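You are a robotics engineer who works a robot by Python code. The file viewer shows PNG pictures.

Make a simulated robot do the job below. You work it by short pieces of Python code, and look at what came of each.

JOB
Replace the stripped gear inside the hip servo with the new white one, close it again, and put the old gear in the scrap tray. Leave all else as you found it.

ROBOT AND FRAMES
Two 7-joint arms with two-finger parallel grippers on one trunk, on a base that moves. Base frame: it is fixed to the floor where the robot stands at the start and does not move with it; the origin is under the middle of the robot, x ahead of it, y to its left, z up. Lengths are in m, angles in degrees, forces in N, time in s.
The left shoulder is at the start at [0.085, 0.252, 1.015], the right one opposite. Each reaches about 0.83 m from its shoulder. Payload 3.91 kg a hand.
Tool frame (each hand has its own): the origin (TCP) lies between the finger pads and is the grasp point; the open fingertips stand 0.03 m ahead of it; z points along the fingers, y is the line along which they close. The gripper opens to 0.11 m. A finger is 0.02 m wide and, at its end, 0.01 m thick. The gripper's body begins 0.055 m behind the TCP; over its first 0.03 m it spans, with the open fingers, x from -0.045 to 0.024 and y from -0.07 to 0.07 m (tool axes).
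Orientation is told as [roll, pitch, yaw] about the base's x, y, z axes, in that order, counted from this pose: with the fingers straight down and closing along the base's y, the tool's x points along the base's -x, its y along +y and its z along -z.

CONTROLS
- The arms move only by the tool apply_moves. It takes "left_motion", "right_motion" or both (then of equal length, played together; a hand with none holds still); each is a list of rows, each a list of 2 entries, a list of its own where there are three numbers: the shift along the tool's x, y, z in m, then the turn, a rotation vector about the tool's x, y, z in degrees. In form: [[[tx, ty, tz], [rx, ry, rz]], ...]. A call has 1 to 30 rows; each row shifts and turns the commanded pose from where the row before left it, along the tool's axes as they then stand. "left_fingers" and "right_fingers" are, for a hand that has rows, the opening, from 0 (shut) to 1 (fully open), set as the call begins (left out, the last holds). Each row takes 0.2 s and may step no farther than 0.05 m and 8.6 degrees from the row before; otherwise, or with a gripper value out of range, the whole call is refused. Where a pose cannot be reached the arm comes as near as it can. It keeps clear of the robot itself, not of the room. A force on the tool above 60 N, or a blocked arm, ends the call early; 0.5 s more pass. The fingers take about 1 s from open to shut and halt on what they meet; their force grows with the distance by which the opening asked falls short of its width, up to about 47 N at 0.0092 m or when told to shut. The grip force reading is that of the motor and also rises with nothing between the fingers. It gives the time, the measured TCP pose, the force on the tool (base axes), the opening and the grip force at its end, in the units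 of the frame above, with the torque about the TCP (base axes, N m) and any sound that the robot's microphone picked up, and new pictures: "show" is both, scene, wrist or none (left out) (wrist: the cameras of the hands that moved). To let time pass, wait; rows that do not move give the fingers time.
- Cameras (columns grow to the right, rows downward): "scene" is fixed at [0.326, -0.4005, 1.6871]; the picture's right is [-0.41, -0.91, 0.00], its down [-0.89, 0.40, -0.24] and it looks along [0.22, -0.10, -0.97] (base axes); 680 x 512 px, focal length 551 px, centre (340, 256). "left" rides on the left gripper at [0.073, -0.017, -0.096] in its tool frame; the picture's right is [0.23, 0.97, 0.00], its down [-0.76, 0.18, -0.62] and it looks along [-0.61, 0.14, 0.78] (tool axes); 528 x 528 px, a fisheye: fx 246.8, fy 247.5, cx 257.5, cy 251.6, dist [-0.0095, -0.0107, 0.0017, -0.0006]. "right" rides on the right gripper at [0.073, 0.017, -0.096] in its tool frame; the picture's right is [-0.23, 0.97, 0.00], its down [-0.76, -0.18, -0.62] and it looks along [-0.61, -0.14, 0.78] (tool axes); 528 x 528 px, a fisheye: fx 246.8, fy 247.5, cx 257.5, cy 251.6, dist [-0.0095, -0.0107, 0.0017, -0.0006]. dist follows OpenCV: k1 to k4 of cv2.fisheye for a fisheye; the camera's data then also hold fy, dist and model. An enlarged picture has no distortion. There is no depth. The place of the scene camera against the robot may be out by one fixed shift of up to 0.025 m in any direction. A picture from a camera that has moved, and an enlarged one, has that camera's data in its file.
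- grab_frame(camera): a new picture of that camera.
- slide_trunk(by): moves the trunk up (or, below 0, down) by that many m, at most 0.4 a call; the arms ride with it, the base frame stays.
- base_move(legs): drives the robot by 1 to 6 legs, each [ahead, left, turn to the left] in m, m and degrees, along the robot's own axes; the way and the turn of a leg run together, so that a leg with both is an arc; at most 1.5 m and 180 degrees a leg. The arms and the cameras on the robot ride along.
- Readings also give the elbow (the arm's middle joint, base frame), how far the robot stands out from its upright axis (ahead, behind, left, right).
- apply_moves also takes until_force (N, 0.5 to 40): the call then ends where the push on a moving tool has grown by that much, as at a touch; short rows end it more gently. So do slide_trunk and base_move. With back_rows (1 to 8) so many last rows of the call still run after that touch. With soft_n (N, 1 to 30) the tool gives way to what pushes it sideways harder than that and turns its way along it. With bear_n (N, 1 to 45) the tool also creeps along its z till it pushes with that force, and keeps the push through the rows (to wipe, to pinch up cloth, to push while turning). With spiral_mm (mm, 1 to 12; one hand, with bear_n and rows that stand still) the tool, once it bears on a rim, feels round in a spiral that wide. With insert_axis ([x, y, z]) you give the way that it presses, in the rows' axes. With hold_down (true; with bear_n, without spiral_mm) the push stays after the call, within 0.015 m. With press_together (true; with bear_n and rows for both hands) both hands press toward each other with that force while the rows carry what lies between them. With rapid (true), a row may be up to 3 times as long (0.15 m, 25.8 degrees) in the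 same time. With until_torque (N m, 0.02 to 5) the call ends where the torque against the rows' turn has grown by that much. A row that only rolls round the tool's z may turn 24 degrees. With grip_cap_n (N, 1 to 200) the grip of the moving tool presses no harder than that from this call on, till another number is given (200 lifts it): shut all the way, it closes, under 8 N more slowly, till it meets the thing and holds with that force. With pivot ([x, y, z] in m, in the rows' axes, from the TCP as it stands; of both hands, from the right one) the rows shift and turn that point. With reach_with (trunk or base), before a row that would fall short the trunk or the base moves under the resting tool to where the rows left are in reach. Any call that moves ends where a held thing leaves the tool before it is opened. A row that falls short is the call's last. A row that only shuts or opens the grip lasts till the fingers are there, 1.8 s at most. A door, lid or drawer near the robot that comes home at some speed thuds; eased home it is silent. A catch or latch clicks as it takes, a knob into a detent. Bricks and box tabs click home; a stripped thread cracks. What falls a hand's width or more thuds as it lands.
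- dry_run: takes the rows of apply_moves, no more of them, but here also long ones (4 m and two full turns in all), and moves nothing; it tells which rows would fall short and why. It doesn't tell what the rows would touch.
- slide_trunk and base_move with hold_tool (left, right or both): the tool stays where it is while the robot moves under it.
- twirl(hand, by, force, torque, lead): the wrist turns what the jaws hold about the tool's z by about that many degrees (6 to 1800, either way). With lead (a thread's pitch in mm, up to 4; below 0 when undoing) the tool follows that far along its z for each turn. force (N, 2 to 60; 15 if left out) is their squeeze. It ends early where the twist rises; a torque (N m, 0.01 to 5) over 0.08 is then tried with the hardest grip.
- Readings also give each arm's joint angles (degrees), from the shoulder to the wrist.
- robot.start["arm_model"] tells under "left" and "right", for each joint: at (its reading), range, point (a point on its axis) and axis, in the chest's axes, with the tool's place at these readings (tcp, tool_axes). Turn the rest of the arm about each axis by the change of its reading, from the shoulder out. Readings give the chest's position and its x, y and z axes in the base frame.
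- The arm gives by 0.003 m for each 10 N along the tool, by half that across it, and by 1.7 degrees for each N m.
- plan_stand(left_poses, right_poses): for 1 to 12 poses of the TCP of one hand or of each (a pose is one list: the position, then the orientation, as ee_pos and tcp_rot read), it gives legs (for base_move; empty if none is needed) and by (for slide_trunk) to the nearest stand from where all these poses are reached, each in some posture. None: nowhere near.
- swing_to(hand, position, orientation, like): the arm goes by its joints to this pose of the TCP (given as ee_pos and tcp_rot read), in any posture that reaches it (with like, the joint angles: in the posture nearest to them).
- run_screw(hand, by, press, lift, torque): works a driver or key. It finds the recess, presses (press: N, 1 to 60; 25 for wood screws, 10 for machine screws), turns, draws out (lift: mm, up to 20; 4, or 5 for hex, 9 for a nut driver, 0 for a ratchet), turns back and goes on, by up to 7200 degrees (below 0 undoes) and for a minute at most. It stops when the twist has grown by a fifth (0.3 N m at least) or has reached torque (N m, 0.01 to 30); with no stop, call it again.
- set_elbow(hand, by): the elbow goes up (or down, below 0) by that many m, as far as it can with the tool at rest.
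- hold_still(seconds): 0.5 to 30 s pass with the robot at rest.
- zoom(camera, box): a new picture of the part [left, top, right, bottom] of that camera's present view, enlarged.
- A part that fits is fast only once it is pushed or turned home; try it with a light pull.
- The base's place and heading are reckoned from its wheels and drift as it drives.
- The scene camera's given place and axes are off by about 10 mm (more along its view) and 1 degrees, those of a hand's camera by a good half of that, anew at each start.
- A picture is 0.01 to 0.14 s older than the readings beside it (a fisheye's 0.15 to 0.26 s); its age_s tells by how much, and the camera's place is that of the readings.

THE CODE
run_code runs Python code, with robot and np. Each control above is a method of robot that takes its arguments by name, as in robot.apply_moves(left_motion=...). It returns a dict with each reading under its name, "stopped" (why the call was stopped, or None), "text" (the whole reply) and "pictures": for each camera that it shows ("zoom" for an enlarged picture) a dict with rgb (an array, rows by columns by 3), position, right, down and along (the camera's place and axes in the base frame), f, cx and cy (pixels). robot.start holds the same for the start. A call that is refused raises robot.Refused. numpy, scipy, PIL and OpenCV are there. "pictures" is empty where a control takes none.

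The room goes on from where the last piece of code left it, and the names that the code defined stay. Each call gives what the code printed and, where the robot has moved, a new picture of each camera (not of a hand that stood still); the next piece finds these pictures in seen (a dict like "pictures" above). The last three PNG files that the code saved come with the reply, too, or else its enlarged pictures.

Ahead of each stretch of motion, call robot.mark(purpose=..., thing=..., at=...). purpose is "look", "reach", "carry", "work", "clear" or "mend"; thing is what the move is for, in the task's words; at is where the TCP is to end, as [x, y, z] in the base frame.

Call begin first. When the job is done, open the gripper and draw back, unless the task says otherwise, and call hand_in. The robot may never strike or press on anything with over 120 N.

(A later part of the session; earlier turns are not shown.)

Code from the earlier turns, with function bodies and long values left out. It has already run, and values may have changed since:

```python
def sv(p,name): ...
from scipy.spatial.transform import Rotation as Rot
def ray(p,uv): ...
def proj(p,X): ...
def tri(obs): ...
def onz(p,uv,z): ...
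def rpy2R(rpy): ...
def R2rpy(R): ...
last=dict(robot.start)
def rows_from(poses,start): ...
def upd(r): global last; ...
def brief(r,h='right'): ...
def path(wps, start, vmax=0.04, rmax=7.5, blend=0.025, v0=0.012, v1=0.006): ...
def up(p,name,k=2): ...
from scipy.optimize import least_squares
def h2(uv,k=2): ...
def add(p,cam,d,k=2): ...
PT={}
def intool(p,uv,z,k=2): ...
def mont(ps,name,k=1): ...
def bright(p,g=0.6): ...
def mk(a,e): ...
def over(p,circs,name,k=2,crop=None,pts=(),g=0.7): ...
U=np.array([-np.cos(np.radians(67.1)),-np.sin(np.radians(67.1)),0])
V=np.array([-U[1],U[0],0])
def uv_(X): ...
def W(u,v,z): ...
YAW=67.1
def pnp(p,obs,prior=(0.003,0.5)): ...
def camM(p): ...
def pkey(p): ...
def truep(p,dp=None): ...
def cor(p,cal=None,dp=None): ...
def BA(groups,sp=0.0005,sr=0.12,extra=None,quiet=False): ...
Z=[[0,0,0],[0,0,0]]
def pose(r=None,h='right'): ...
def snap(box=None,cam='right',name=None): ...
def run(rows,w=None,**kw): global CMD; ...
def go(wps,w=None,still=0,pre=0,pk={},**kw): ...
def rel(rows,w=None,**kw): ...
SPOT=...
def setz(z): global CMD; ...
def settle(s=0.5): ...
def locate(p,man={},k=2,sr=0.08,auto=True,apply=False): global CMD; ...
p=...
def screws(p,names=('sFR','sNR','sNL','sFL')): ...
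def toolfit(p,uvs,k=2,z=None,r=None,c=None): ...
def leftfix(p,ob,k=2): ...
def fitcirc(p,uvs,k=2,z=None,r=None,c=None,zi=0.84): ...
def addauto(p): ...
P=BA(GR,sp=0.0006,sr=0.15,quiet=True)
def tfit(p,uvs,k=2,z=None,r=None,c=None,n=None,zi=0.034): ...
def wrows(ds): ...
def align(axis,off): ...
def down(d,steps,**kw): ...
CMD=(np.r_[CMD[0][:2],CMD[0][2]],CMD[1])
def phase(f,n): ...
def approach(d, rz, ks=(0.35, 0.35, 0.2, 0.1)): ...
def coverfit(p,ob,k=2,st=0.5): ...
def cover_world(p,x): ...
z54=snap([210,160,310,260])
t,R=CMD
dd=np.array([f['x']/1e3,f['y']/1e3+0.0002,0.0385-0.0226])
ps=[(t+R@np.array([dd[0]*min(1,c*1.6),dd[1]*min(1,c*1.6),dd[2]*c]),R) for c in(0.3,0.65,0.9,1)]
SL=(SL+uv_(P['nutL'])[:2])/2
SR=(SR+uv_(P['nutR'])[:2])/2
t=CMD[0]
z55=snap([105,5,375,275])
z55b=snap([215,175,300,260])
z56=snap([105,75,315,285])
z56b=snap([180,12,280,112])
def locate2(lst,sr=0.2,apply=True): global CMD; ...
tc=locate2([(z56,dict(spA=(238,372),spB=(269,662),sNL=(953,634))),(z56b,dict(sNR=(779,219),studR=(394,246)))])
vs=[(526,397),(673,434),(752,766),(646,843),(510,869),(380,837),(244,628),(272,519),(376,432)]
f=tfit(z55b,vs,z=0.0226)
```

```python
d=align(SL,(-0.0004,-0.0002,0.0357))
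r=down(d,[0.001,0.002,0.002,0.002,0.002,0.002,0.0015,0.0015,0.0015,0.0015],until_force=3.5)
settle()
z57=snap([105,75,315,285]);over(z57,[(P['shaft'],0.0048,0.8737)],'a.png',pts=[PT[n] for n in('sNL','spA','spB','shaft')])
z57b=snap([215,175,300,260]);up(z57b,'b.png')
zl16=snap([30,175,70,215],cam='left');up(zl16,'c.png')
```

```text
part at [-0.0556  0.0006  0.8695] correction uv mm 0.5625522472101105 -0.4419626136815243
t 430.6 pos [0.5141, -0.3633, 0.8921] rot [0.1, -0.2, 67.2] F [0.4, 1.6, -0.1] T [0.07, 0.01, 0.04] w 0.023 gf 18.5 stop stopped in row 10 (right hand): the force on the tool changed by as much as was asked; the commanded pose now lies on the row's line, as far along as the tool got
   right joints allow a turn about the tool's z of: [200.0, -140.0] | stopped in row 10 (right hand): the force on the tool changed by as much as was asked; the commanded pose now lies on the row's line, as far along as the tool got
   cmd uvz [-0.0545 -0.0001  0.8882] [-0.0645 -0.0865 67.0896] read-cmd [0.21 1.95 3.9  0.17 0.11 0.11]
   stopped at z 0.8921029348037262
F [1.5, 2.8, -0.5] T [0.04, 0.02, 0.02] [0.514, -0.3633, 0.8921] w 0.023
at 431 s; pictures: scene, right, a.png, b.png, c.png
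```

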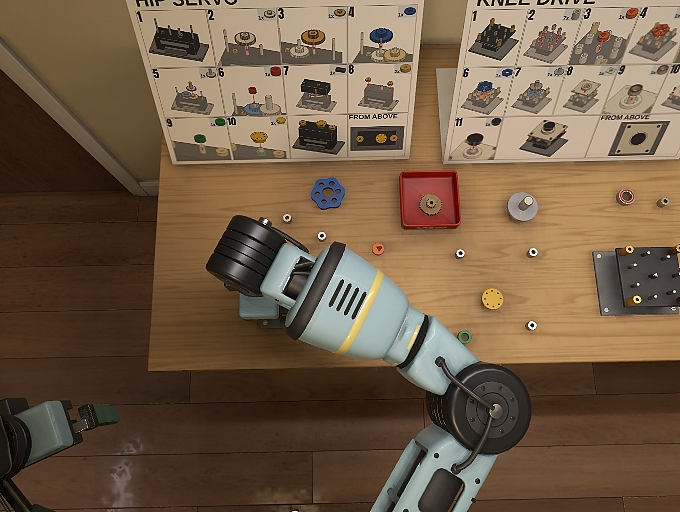

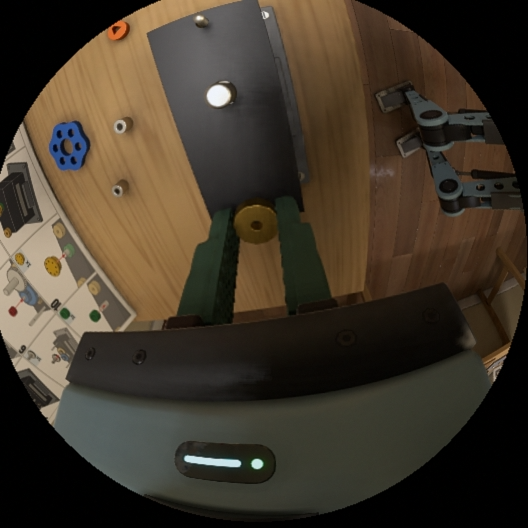

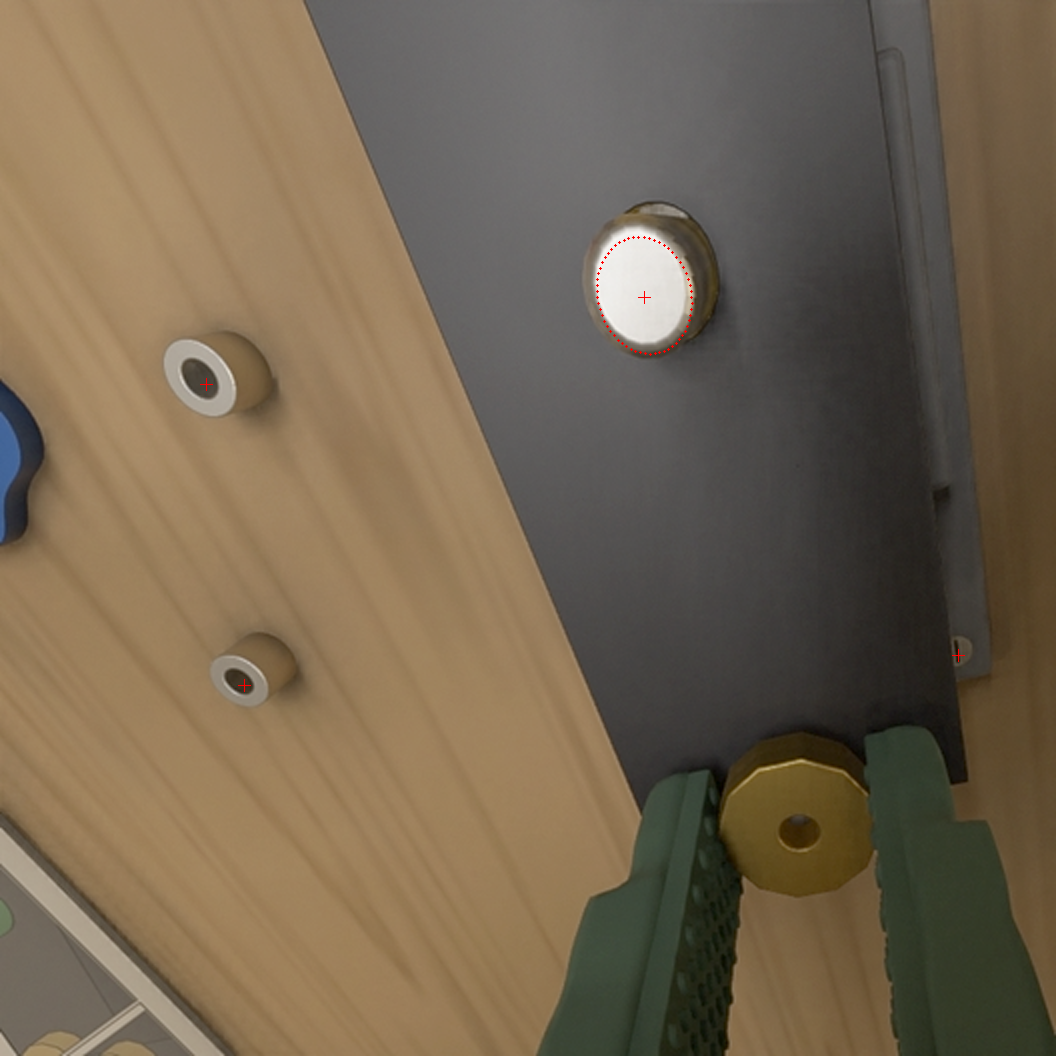

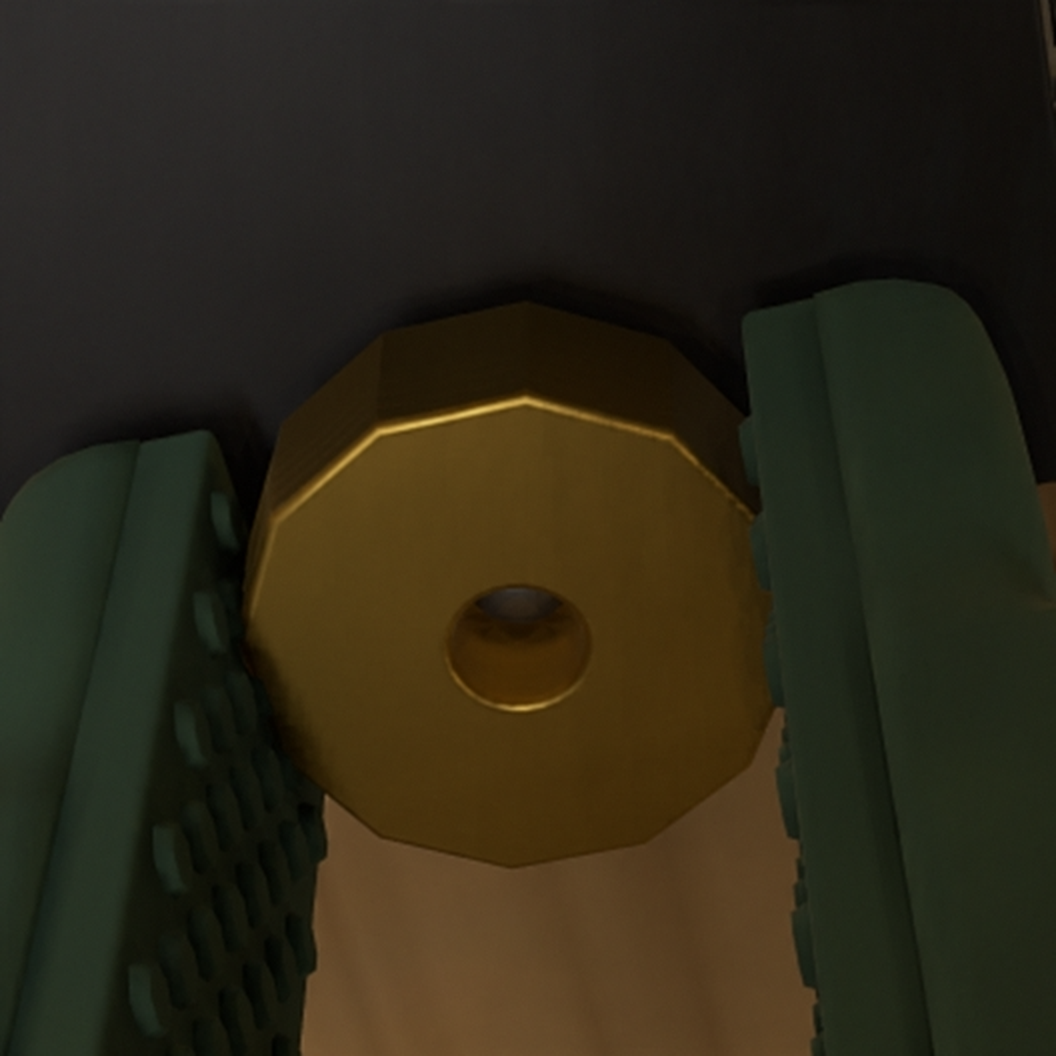

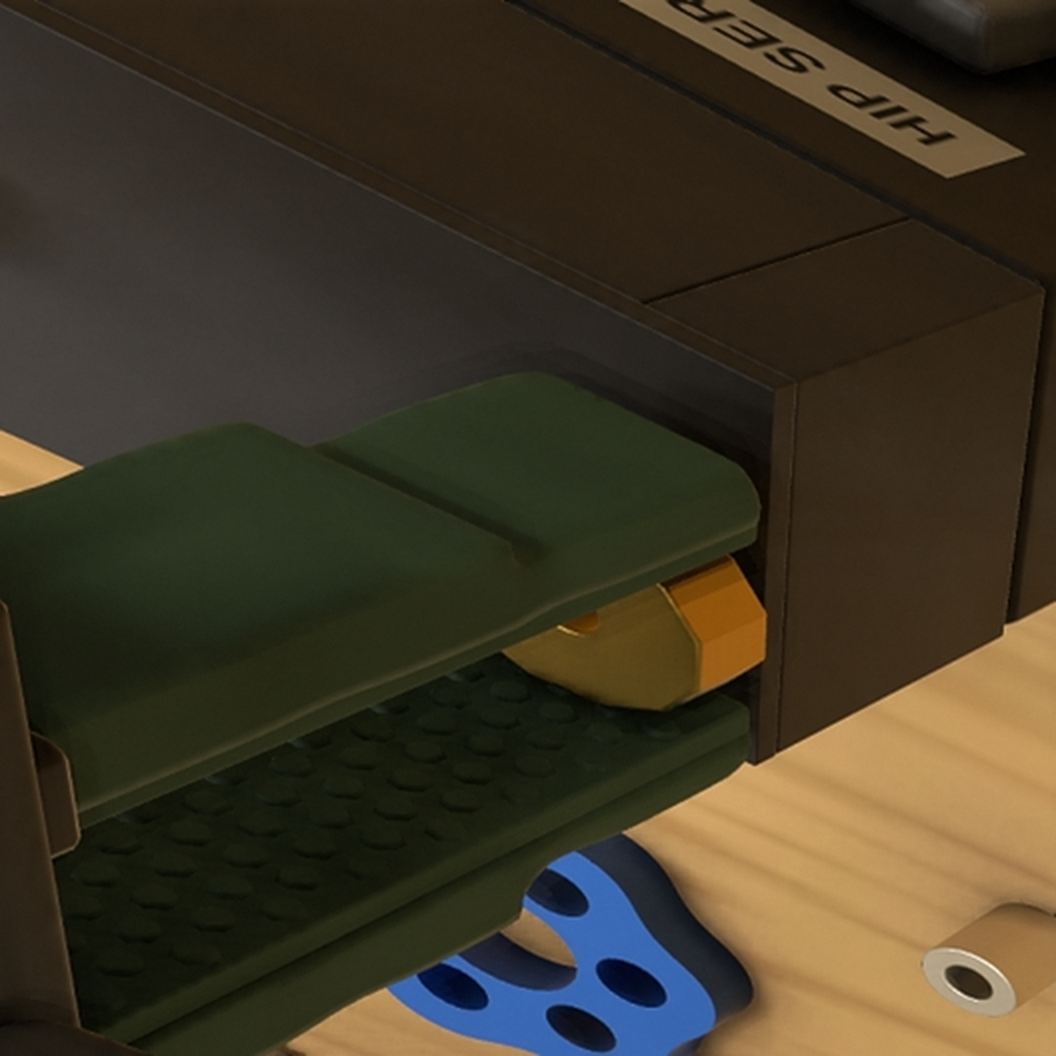

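```python
robot.mark(purpose='work',thing='left thumb nut: screw it down',at=list(W(*SL,0.889)))
r=run(wrows([-0.0007*U+np.array([0,0,-0.0005])]))
r=upd(robot.twirl(hand='right',by=1800,force=20,torque=0.3,lead=0.8));brief(r);print(r['right_joint angles'],r['right_elbow'])
CMD=pose(last);settle()
z58=snap([145,90,375,320]);up(z58,'a.png')
z58b=snap([215,175,300,260]);up(z58b,'b.png')
```

```text
t 431.5 pos [0.5141, -0.3633, 0.8921] rot [0.1, -0.2, 67.2] F [0.5, 0.3, 1.1] T [0.07, 0.0, -0.04] w 0.023 gf 18.4 stop None
   right joints allow a turn about the tool's z of: [200.0, -140.0]
   cmd uvz [-0.0552 -0.0001  0.8916] [-0.0645 -0.0865 67.0896] read-cmd [-0.06  1.31  0.5   0.17  0.11  0.11]
t 498.6 pos [0.5132, -0.3659, 0.887] rot [0.0, -0.8, -113.2] F [0.3, 0.0, 0.9] T [-0.02, -0.02, 0.01] w 0.036 gf 0.1 stop None
   fingers rolled: 1260.0 | strokes: 8
[101.9, 56.8, -47.8, 102.4, 81.5, -115.1, 152.3] [0.2786, -0.5191, 0.9541]
F [0.3, 0.0, -0.1] T [0.0, 0.03, 0.0] [0.5132, -0.366, 0.8869] w 0.036
at 499 s; pictures: scene, right, a.png, b.png
```

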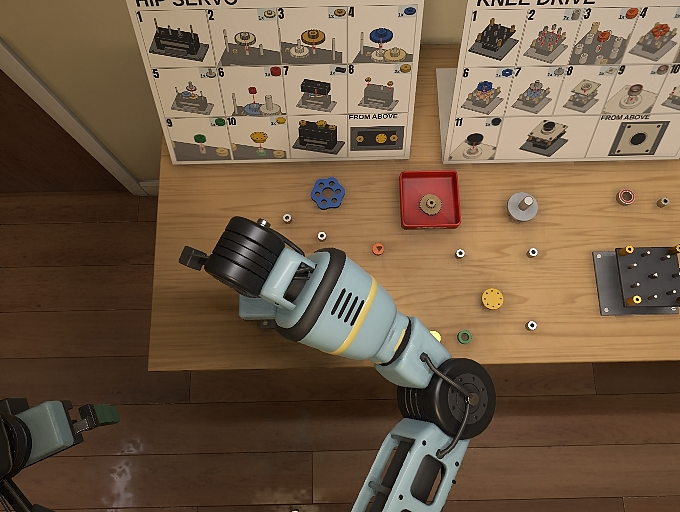

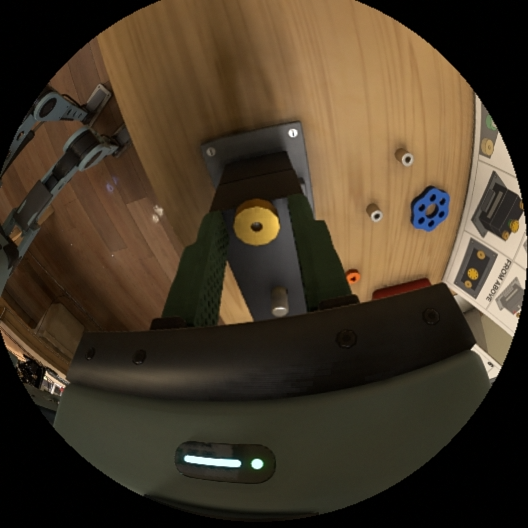

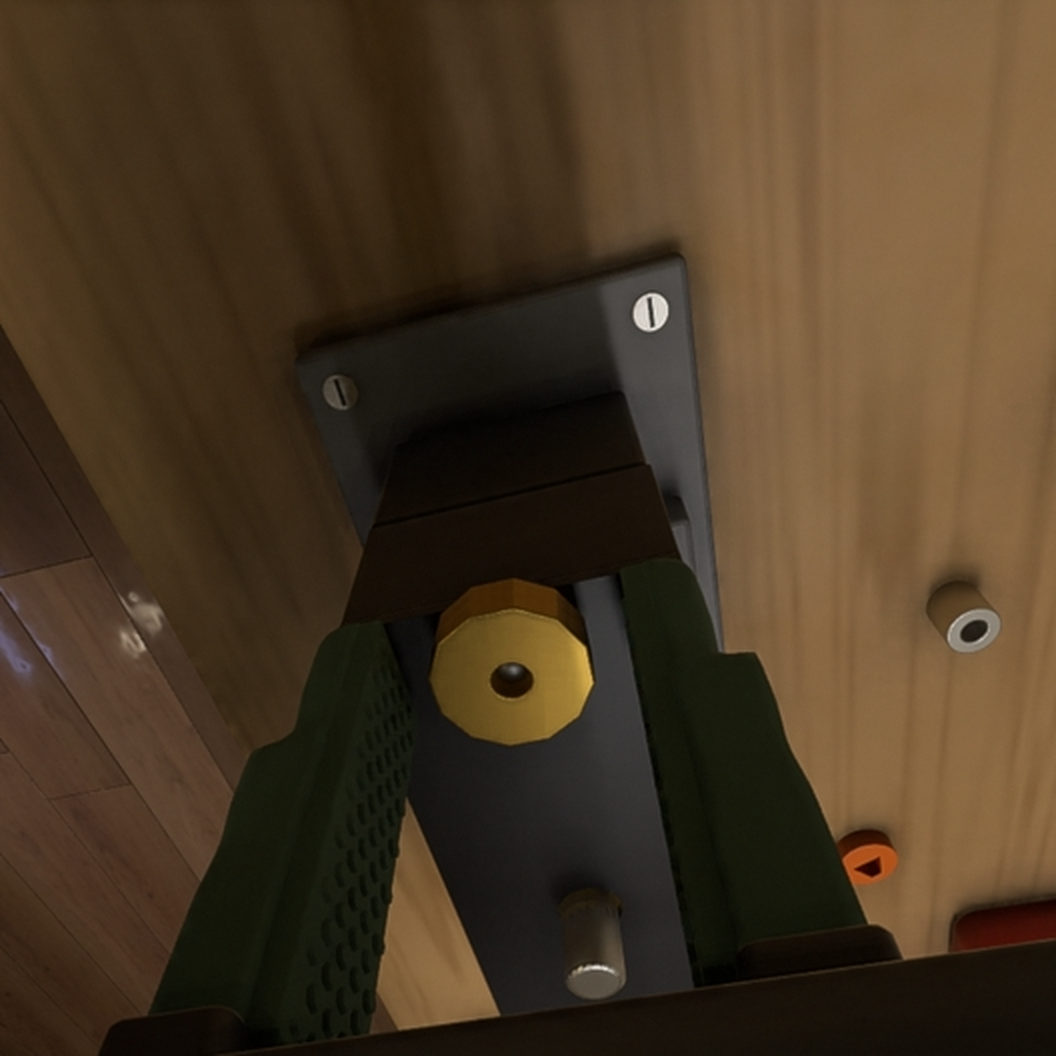

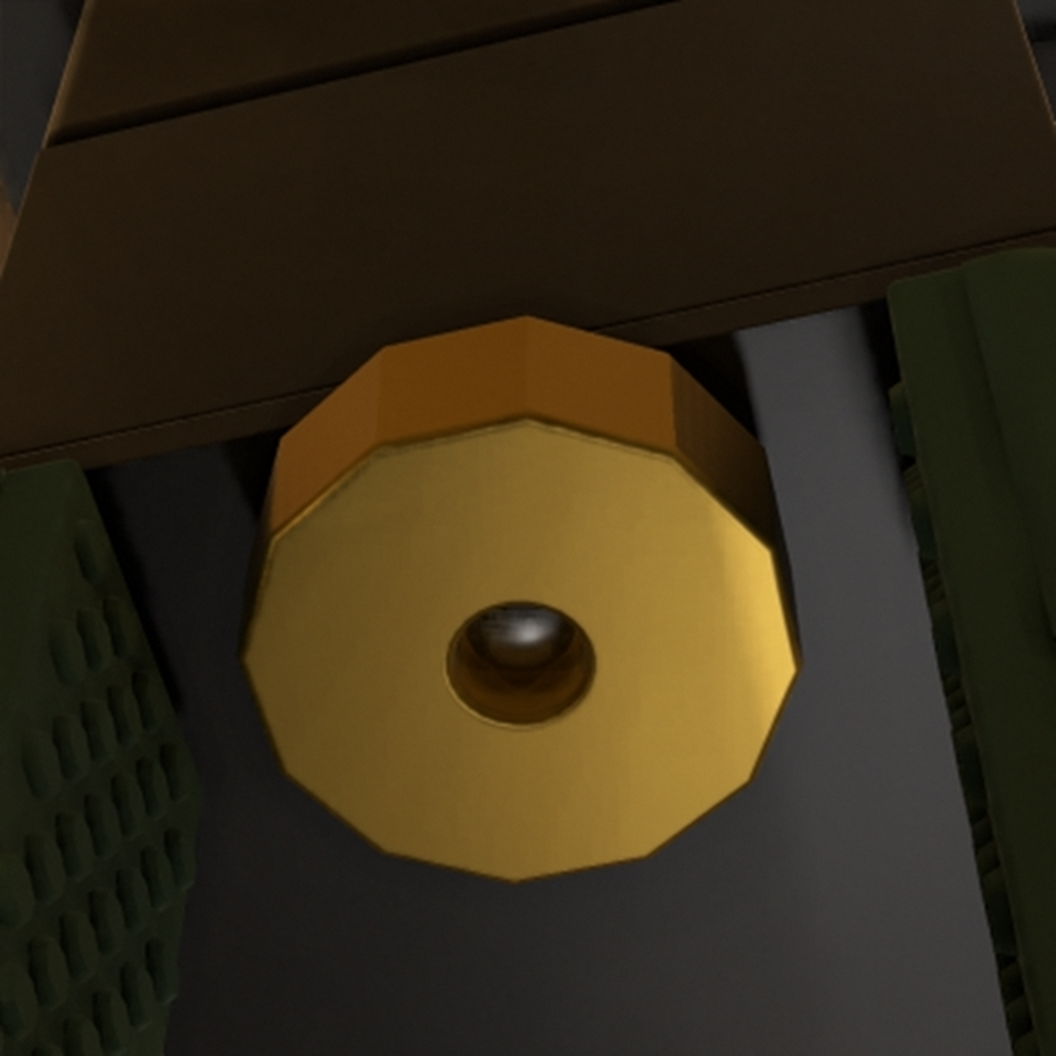

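```python
import inspect
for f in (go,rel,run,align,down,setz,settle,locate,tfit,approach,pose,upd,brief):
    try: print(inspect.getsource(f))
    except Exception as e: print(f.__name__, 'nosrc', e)
print(CMD)
print(last['text'])
```

```text
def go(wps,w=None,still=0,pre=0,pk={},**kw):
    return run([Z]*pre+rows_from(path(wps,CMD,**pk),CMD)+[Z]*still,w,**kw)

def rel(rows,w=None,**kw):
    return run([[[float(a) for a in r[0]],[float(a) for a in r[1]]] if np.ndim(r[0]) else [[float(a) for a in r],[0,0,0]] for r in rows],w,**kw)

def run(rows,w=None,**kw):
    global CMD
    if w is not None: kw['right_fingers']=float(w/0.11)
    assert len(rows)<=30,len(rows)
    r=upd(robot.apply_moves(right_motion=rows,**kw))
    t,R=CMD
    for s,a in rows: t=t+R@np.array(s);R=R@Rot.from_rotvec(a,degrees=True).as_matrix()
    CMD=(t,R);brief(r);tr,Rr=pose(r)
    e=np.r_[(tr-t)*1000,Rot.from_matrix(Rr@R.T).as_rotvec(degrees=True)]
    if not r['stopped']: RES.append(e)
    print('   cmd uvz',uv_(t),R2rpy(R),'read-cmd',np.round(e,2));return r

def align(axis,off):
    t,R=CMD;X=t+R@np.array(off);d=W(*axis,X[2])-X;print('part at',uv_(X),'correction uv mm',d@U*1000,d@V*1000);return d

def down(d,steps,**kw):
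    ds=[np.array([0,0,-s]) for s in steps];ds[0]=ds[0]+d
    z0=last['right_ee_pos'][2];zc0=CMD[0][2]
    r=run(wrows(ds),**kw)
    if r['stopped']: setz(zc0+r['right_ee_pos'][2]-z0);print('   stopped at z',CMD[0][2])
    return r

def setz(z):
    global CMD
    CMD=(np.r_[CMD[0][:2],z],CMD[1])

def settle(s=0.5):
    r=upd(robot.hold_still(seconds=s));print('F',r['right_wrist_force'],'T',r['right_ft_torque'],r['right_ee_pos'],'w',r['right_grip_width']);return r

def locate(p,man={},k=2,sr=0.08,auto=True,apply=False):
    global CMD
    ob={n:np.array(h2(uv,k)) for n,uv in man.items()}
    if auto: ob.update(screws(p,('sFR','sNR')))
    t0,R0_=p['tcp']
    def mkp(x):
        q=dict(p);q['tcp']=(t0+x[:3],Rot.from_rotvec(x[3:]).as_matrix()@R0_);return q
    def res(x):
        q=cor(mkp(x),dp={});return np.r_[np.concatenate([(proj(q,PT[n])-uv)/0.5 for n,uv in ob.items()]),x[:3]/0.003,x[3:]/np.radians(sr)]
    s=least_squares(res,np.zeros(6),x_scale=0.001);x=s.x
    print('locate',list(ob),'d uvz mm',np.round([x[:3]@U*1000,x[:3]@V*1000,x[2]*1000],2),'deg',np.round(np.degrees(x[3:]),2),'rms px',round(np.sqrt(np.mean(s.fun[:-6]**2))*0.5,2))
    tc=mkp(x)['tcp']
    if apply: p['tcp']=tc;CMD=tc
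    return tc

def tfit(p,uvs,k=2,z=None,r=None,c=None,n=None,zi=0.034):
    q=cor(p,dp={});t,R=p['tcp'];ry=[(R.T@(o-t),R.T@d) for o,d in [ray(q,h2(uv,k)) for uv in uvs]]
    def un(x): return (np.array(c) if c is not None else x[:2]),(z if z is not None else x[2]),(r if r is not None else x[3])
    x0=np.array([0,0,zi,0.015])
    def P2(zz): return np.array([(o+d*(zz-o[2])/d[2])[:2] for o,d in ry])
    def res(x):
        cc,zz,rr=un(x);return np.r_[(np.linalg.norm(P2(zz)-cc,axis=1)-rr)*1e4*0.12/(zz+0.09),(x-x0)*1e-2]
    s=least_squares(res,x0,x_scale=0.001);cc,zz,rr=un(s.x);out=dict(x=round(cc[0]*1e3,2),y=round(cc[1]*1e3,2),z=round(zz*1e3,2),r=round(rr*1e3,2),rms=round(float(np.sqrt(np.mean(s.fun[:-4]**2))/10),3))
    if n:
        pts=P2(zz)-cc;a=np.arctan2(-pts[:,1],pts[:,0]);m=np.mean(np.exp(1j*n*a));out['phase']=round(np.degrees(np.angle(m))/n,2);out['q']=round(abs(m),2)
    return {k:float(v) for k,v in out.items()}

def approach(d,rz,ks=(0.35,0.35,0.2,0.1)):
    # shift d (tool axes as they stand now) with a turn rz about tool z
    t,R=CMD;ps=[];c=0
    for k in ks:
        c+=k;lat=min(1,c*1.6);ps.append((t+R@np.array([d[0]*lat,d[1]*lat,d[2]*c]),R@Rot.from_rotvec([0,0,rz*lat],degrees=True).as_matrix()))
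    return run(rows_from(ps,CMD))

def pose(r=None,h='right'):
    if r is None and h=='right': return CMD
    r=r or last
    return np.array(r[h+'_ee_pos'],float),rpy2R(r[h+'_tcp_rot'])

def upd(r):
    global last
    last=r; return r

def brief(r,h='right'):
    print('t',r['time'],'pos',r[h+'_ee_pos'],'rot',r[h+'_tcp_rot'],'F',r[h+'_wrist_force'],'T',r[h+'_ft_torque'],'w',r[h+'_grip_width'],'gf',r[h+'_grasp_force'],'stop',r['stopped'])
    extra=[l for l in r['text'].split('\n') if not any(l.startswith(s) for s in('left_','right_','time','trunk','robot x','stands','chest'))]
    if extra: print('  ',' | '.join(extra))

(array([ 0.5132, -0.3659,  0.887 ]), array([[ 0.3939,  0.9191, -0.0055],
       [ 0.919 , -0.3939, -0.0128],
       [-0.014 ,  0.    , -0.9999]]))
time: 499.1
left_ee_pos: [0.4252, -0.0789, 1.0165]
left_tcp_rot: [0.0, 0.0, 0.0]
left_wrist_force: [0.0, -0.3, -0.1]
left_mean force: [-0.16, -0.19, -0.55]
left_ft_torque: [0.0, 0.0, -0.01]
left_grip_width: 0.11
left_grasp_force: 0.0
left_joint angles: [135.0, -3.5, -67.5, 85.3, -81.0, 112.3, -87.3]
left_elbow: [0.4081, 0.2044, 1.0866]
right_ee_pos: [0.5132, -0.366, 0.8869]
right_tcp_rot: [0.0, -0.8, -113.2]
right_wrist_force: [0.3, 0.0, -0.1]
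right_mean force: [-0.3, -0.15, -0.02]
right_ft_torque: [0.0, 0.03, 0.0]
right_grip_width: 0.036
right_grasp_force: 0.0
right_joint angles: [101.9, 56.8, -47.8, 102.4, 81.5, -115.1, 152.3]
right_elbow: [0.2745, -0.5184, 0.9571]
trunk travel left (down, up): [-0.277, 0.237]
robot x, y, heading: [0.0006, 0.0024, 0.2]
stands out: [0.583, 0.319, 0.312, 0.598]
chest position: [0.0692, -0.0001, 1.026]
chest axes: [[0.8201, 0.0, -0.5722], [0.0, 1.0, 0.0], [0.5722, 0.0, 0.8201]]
at 499 s; pictures: none, as the robot has not moved
```

```python
robot.mark(purpose='work',thing='left thumb nut of the cover',at=[0.5132,-0.366,0.8862])
r=upd(robot.twirl(hand='right',by=720,force=20,torque=0.3,lead=0.8));brief(r);print(r['right_joint angles'])
CMD=pose(last)
p=snap([145,90,375,320],name='z59');up(p,'a.png')
```

```text
t 530.3 pos [0.5133, -0.3658, 0.8866] rot [0.1, 0.6, 32.9] F [0.1, 0.7, 0.3] T [0.01, 0.01, 0.0] w 0.0367 gf 0.2 stop the twist at the wrist rose to the torque asked for
   fingers rolled: 210.0 | strokes: 4 | stopped: the twist at the wrist rose to the torque asked for
[100.4, 56.1, -45.6, 102.2, 81.0, -116.1, 6.0]
Traceback (most recent call last):
  File "code98", line 4, in <module>
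    p=snap([145,90,375,320],name='z59');up(p,'a.png')
  File "code20", line 13, in snap
    if name: sv(p,name)
             ~~^^^^^^^^
  File "code1", line 8, in sv
    Image.fromarray(p['rgb'] if isinstance(p,dict) else p).save(name)
    ~~~~~~~~~~~~~~~~~~~~~~~~~~~~~~~~~~~~~~~~~~~~~~~~~~~~~~~~~~~^^^^^^
ValueError: unknown file extension:
at 530 s; pictures: scene, right, 368_zoom.png
```

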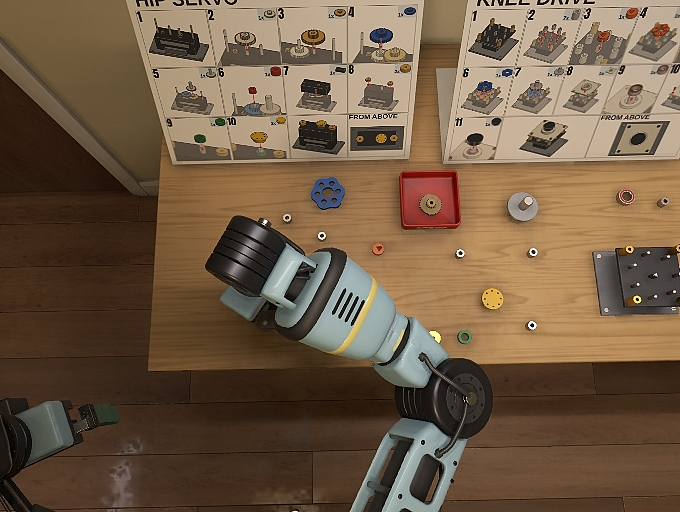

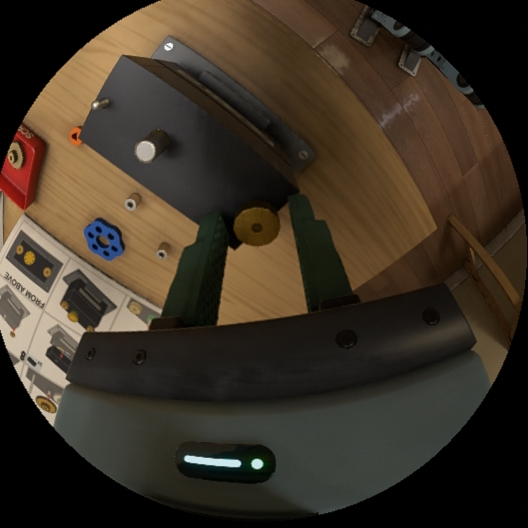

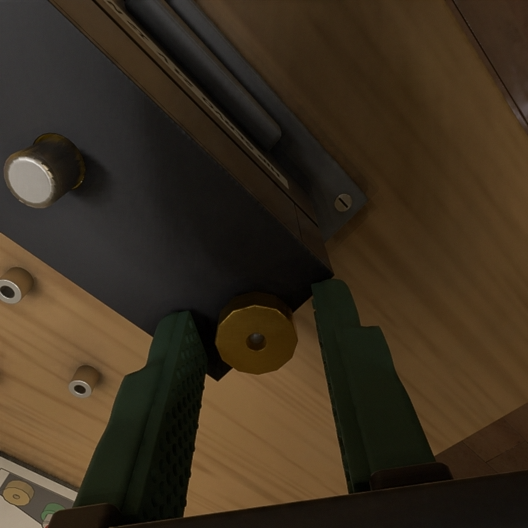

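```python
settle()
p59=snap([145,90,375,320],name='z59.png');up(p59,'a.png')
p59b=snap([222,192,292,262],name='z59b.png');up(p59b,'b.png')
pl=snap([15,140,85,210],cam='left',name='c.png')
print({k:np.round(uv_(v),4) for k,v in PT.items()})
```

```text
F [0.2, 0.2, 0.4] T [0.0, 0.03, 0.01] [0.5133, -0.3658, 0.8866] w 0.0367
{'cFL': array([-0.0621,  0.0283,  0.854 ]), 'cFR': array([0.0626, 0.0276, 0.854 ]), 'cNL': array([-0.0621, -0.0278,  0.8541]), 'cNR': array([ 0.0624, -0.0285,  0.854 ]), 'h0': array([ 0.0274, -0.0001,  0.8779]), 'h1': array([ 0.0235, -0.0094,  0.8779]), 'h2': array([ 0.0142, -0.0132,  0.8779]), 'h3': array([ 0.005 , -0.0093,  0.8779]), 'h4': array([ 0.0013, -0.    ,  0.8779]), 'h5': array([0.0051, 0.0092, 0.8779]), 'h6': array([0.0143, 0.013 , 0.8779]), 'h7': array([0.0236, 0.0091, 0.8779]), 'nutL': array([-0.055 ,  0.0002,  0.8671]), 'nutR': array([ 0.0556, -0.0004,  0.8672]), 'sFL': array([-0.0762,  0.0362,  0.7664]), 'sFR': array([0.0768, 0.0357, 0.7664]), 'sNL': array([-0.0764, -0.0361,  0.7664]), 'sNR': array([ 0.0765, -0.0367,  0.7664]), 'spA': array([0.0202, 0.1097, 0.7733]), 'spB': array([-0.0392,  0.1435,  0.7733]), 'shaft': array([ 0.0141, -0.0002,  0.8738]), 'studR': array([ 0.0555, -0.0005,  0.8639]), 'studL': array([-0.055 ,  0.0001,  0.8641]), 'pinA': array([-0.0163,  0.    ,  0.8463]), 'pinB': array([ 0.0142, -0.0001,  0.8433]), 'newg': array([-0.133 ,  0.1791,  0.7725])}
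at 531 s; pictures: scene, z59b.png, b.png, c.png
```

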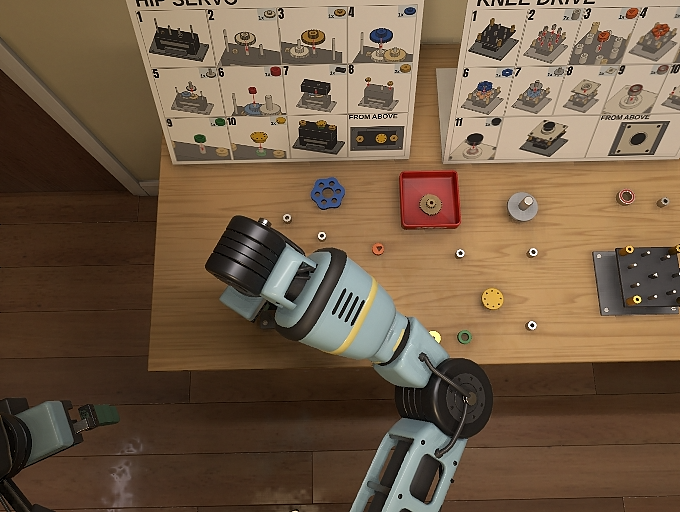

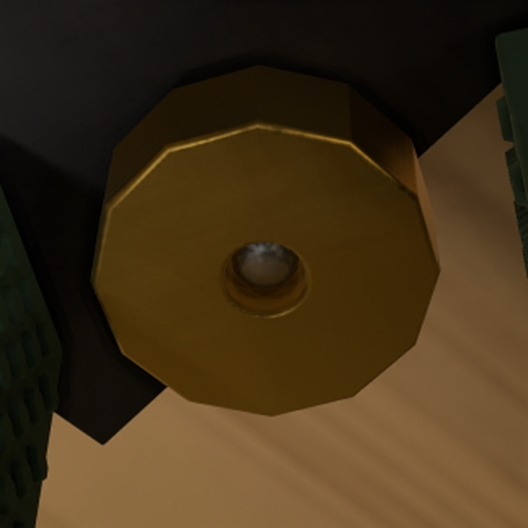

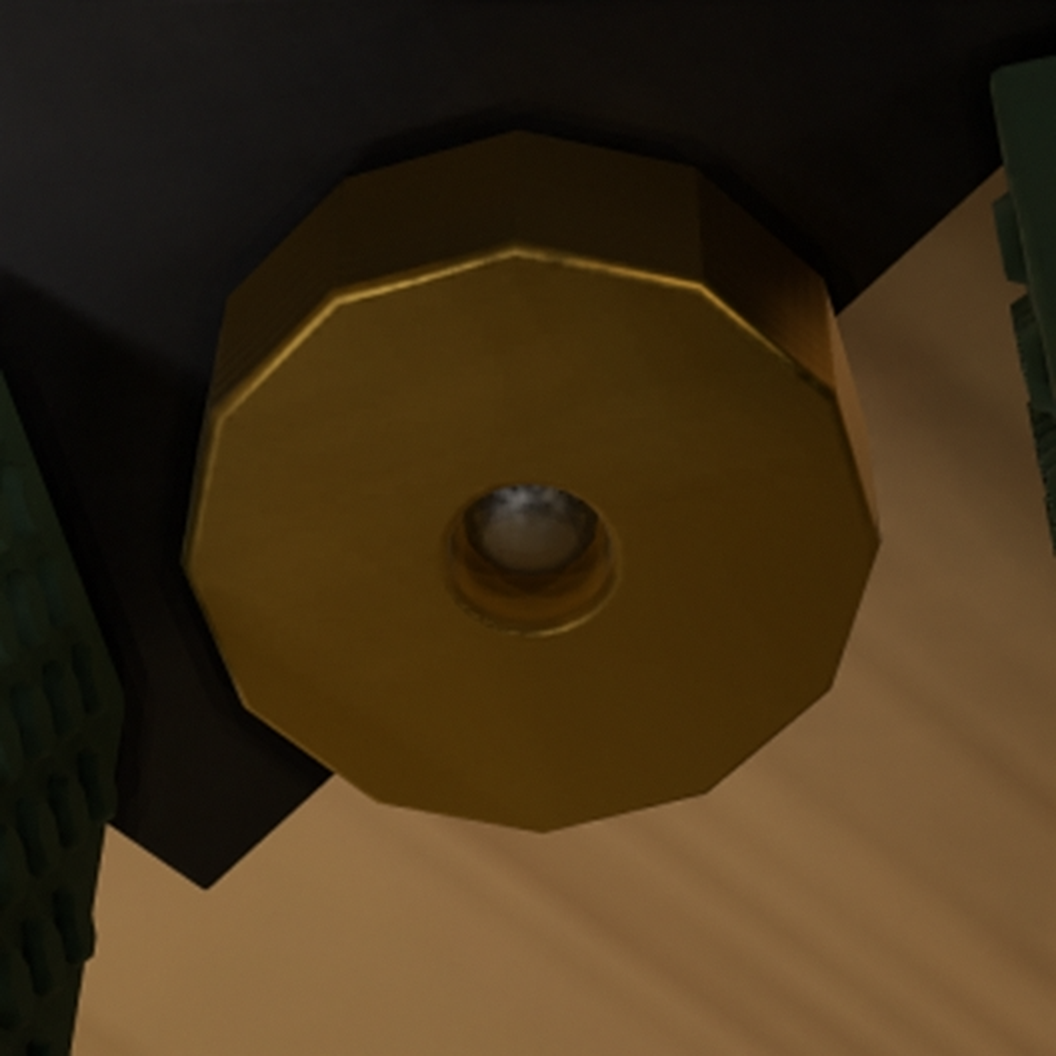

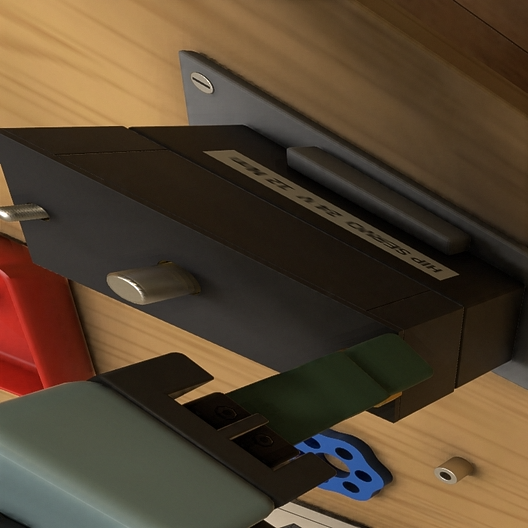

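```python
p60=snap([95,15,365,285],name='z60.png');up(p60,'a.png')
q=cor(p60,dp={})
for n in ('sNL','sNR','spA','spB','shaft','cNL','cFL','cNR','cFR'): print(n,np.round(proj(q,PT[n])*2+0.5,1))
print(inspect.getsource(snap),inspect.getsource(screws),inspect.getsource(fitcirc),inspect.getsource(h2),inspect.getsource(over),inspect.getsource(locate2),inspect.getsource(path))
```

```text
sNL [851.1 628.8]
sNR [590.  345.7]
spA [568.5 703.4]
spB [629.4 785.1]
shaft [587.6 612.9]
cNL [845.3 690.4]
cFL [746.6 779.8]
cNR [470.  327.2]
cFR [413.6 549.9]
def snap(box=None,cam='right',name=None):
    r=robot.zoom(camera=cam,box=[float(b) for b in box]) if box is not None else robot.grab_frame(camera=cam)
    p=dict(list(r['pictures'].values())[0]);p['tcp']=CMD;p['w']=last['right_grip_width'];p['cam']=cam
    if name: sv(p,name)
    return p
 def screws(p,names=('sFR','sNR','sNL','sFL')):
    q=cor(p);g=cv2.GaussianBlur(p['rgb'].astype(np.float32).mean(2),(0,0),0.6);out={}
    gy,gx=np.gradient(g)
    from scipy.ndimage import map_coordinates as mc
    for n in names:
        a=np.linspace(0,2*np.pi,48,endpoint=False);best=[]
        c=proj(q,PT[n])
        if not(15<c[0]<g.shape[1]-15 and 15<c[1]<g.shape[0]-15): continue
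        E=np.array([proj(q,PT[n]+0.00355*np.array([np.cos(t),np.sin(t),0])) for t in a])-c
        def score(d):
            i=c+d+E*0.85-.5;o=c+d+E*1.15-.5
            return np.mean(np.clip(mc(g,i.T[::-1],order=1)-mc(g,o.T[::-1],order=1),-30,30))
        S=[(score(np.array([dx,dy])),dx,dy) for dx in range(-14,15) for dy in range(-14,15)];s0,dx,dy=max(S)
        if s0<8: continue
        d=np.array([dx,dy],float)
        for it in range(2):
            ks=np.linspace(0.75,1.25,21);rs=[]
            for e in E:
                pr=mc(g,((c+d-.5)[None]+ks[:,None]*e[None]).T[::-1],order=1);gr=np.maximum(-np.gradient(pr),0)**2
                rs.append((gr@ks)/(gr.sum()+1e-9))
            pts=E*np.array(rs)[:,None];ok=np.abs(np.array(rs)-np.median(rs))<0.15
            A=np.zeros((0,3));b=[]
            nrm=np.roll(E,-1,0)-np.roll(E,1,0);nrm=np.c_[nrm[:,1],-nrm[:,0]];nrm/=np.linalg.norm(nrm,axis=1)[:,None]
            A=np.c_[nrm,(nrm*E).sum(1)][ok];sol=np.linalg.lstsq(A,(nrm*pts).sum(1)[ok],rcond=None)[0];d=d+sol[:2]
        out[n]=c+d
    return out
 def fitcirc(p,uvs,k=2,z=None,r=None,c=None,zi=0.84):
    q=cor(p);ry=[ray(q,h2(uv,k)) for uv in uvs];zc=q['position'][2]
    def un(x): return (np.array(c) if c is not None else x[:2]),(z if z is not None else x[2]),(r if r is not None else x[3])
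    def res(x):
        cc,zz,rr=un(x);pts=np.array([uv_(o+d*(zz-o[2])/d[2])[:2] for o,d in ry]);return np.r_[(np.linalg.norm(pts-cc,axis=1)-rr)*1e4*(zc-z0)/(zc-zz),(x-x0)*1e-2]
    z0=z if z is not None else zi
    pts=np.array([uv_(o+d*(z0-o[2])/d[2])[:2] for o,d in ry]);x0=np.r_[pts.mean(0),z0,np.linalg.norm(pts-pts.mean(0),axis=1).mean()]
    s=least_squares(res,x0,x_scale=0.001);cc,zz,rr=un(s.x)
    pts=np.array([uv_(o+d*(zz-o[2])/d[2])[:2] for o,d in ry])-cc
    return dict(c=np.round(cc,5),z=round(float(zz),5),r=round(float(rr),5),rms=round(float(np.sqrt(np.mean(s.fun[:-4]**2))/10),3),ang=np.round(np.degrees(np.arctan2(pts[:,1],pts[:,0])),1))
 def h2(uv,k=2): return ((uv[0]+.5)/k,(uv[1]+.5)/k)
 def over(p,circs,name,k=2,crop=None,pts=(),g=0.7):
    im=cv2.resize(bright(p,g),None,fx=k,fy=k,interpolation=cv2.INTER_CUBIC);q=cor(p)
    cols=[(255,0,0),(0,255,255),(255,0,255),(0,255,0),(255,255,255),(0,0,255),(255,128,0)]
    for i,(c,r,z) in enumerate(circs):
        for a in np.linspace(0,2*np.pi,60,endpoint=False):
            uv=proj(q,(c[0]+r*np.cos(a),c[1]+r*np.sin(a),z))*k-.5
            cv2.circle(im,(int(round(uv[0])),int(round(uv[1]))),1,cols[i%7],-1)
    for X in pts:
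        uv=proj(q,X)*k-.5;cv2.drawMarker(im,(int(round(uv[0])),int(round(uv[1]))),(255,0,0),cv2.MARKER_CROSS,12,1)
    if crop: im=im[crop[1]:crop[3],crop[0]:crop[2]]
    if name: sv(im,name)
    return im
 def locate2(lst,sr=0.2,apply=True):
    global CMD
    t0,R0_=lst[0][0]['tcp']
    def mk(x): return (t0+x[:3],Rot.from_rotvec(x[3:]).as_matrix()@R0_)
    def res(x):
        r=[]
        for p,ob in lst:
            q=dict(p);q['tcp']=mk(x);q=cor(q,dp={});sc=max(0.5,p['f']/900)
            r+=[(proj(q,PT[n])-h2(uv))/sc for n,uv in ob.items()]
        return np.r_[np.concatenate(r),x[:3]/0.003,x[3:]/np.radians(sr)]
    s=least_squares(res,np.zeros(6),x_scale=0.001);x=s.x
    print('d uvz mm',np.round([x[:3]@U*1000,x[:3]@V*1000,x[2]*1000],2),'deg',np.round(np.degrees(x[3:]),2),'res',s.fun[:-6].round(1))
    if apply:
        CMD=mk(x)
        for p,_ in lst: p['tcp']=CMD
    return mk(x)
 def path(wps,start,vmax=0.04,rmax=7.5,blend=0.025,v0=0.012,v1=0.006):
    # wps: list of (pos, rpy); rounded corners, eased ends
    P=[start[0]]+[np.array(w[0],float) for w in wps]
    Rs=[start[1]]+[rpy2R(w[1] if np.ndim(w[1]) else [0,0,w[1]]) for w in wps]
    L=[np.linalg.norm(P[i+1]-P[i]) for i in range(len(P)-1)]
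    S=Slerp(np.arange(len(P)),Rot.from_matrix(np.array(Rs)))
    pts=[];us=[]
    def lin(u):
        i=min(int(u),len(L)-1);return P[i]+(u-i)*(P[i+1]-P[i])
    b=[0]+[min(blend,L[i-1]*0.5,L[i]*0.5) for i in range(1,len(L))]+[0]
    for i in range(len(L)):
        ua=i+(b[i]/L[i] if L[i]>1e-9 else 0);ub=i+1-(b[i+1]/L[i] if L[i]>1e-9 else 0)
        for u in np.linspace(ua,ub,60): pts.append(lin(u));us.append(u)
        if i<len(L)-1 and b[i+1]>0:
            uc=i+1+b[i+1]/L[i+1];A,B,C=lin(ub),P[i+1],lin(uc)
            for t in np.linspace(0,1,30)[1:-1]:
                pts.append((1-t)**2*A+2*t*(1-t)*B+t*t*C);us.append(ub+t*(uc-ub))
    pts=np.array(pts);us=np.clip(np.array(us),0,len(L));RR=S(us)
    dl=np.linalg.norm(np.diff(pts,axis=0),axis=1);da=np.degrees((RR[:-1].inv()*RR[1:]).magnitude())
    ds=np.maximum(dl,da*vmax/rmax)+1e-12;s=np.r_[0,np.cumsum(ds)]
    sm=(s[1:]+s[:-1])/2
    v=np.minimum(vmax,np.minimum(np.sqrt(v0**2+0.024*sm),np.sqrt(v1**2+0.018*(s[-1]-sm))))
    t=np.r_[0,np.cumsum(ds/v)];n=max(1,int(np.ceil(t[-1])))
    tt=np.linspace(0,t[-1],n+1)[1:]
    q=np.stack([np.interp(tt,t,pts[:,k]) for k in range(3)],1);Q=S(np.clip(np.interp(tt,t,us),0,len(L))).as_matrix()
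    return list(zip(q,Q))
at 531 s; pictures: z60.png, a.png
```

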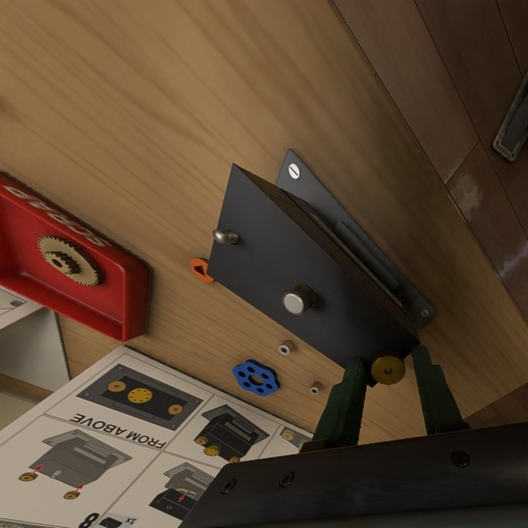

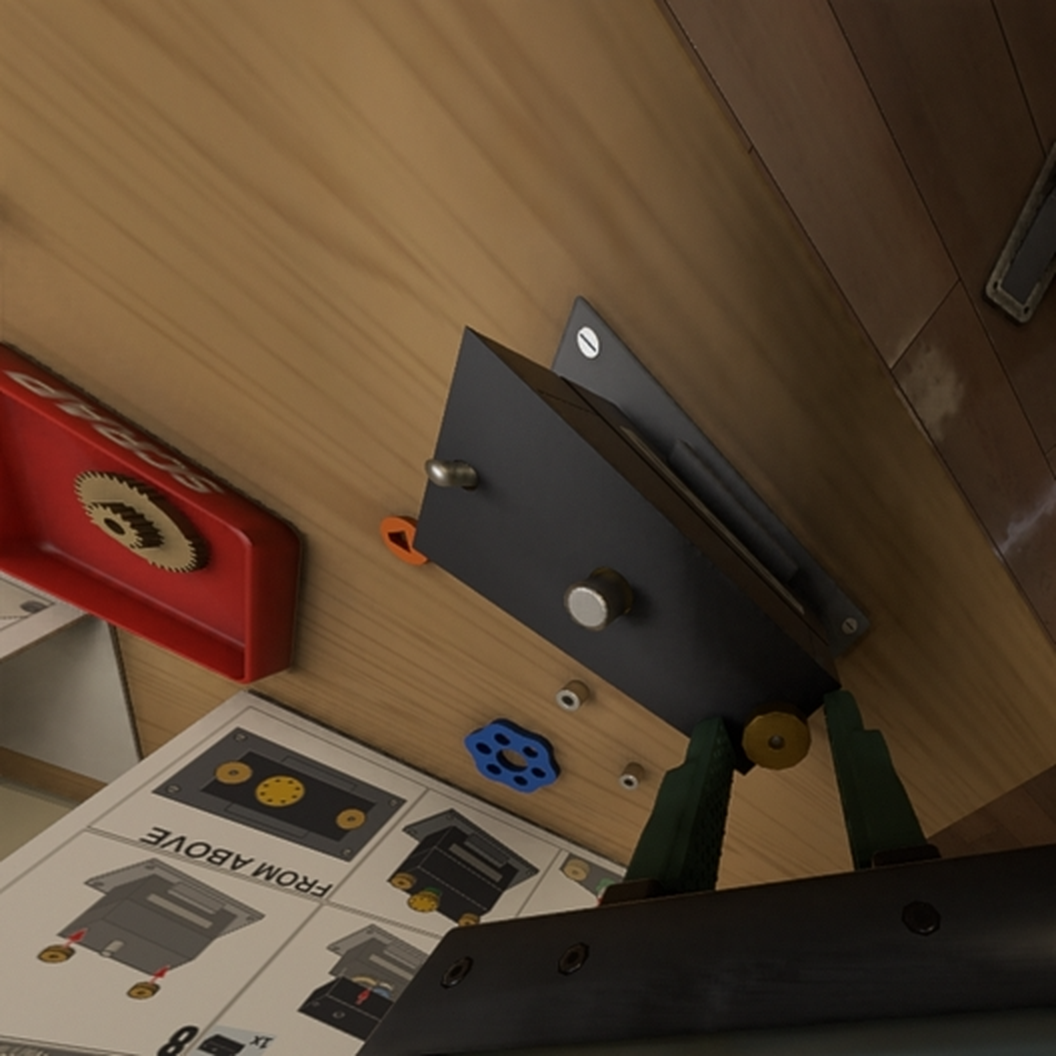

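View /tmp

```text
4.0K	/tmp
```

```python
locate2([(p60,dict(sNR=(588,342.5),sNL=(850,625),spA=(567.5,699.5),spB=(628.5,781),shaft=(586,607),cNR=(468,326))),(p59,dict(sNL=(686.5,405),spB=(162,778.5),spA=(18,584))),(p59b,dict(cFL=(206,888)))],sr=0.3)
vs=[(516,250),(704,287),(835,390),(880,537),(831,688),(706,793),(543,832),(379,802),(245,706),(186,563),(216,415),(335,297)]
print(fitcirc(p59b,vs,r=0.0126,zi=0.867));print(fitcirc(p59b,vs,c=SL,zi=0.867))
print(uv_(CMD[0]),R2rpy(CMD[1]),SPOT)
```

```text
d uvz mm [-1.16 -0.15  1.49] deg [-0.24 -0.15 -0.16] res [ 0.5  1.3 -0.7  0.4  0.8  0.7  0.5  0.8 -1.2  1.1  0.1 -0.7 -0.  -0.1 -0.4 -0.9 -1.  -0.6  1.3 -0.3]
{'c': array([-0.0555,  0.0001]), 'z': 0.8666, 'r': 0.0126, 'rms': 0.071, 'ang': array([ -45.3,  -76. , -104.4, -133.5, -164.9,  164.2,  134.2,  104.6,   74.1,   43.8,   14.4,  -15.1])}
{'c': array([-0.055 ,  0.0001]), 'z': 0.86714, 'r': 0.01254, 'rms': 0.286, 'ang': array([ -47.1,  -77.6, -105.4, -133.7, -164.2,  165.7,  136. ,  106.2,   75.1,   43.9,   13.6,  -16.6])}
[-0.055  -0.0006  0.8881] [-0.1826  0.6043 32.7329] {'horn': (0.3, -0.005), 'ring': (0.25, -0.068), 'nutR': (0.2, -0.068), 'nutL': (0.15, -0.068), 'spacer': (0.175, 0.055), 'out': (0.25, -0.005), 'blue': (0.197, -0.005), 'brass': (0.143, -0.005), 'cover': (-0.178, 0.0)}
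at 531 s; pictures: none, as the robot has not moved
```

```python
tgt=W(0.20,-0.068,0.81)
robot.mark(purpose='reach',thing='right thumb nut of the cover',at=[float(x) for x in tgt])
c=uv_(CMD[0])
r=go([(W(c[0],c[1],0.928),[0,0,35]),(W(0.17,-0.058,0.925),YAW),(W(0.20,-0.068,0.85),YAW),(tgt,YAW)],still=3,pk=dict(blend=0.03))
p61=snap([210,160,310,260],name='z61.png');up(p61,'a.png')
```

```text
t 534.1 pos [0.3534, -0.5749, 0.8093] rot [0.1, -0.2, 67.4] F [0.2, 0.0, -1.0] T [-0.02, -0.05, -0.01] w 0.0367 gf 0.1 stop None
   right joints allow a turn about the tool's z of: [230.0, -110.0]
   cmd uvz [ 0.2   -0.068  0.81 ] [ 0.   0.  67.1] read-cmd [ 1.1  -1.58 -0.7   0.22  0.01  0.3 ]
at 534 s; pictures: scene, right, z61.png, a.png
```

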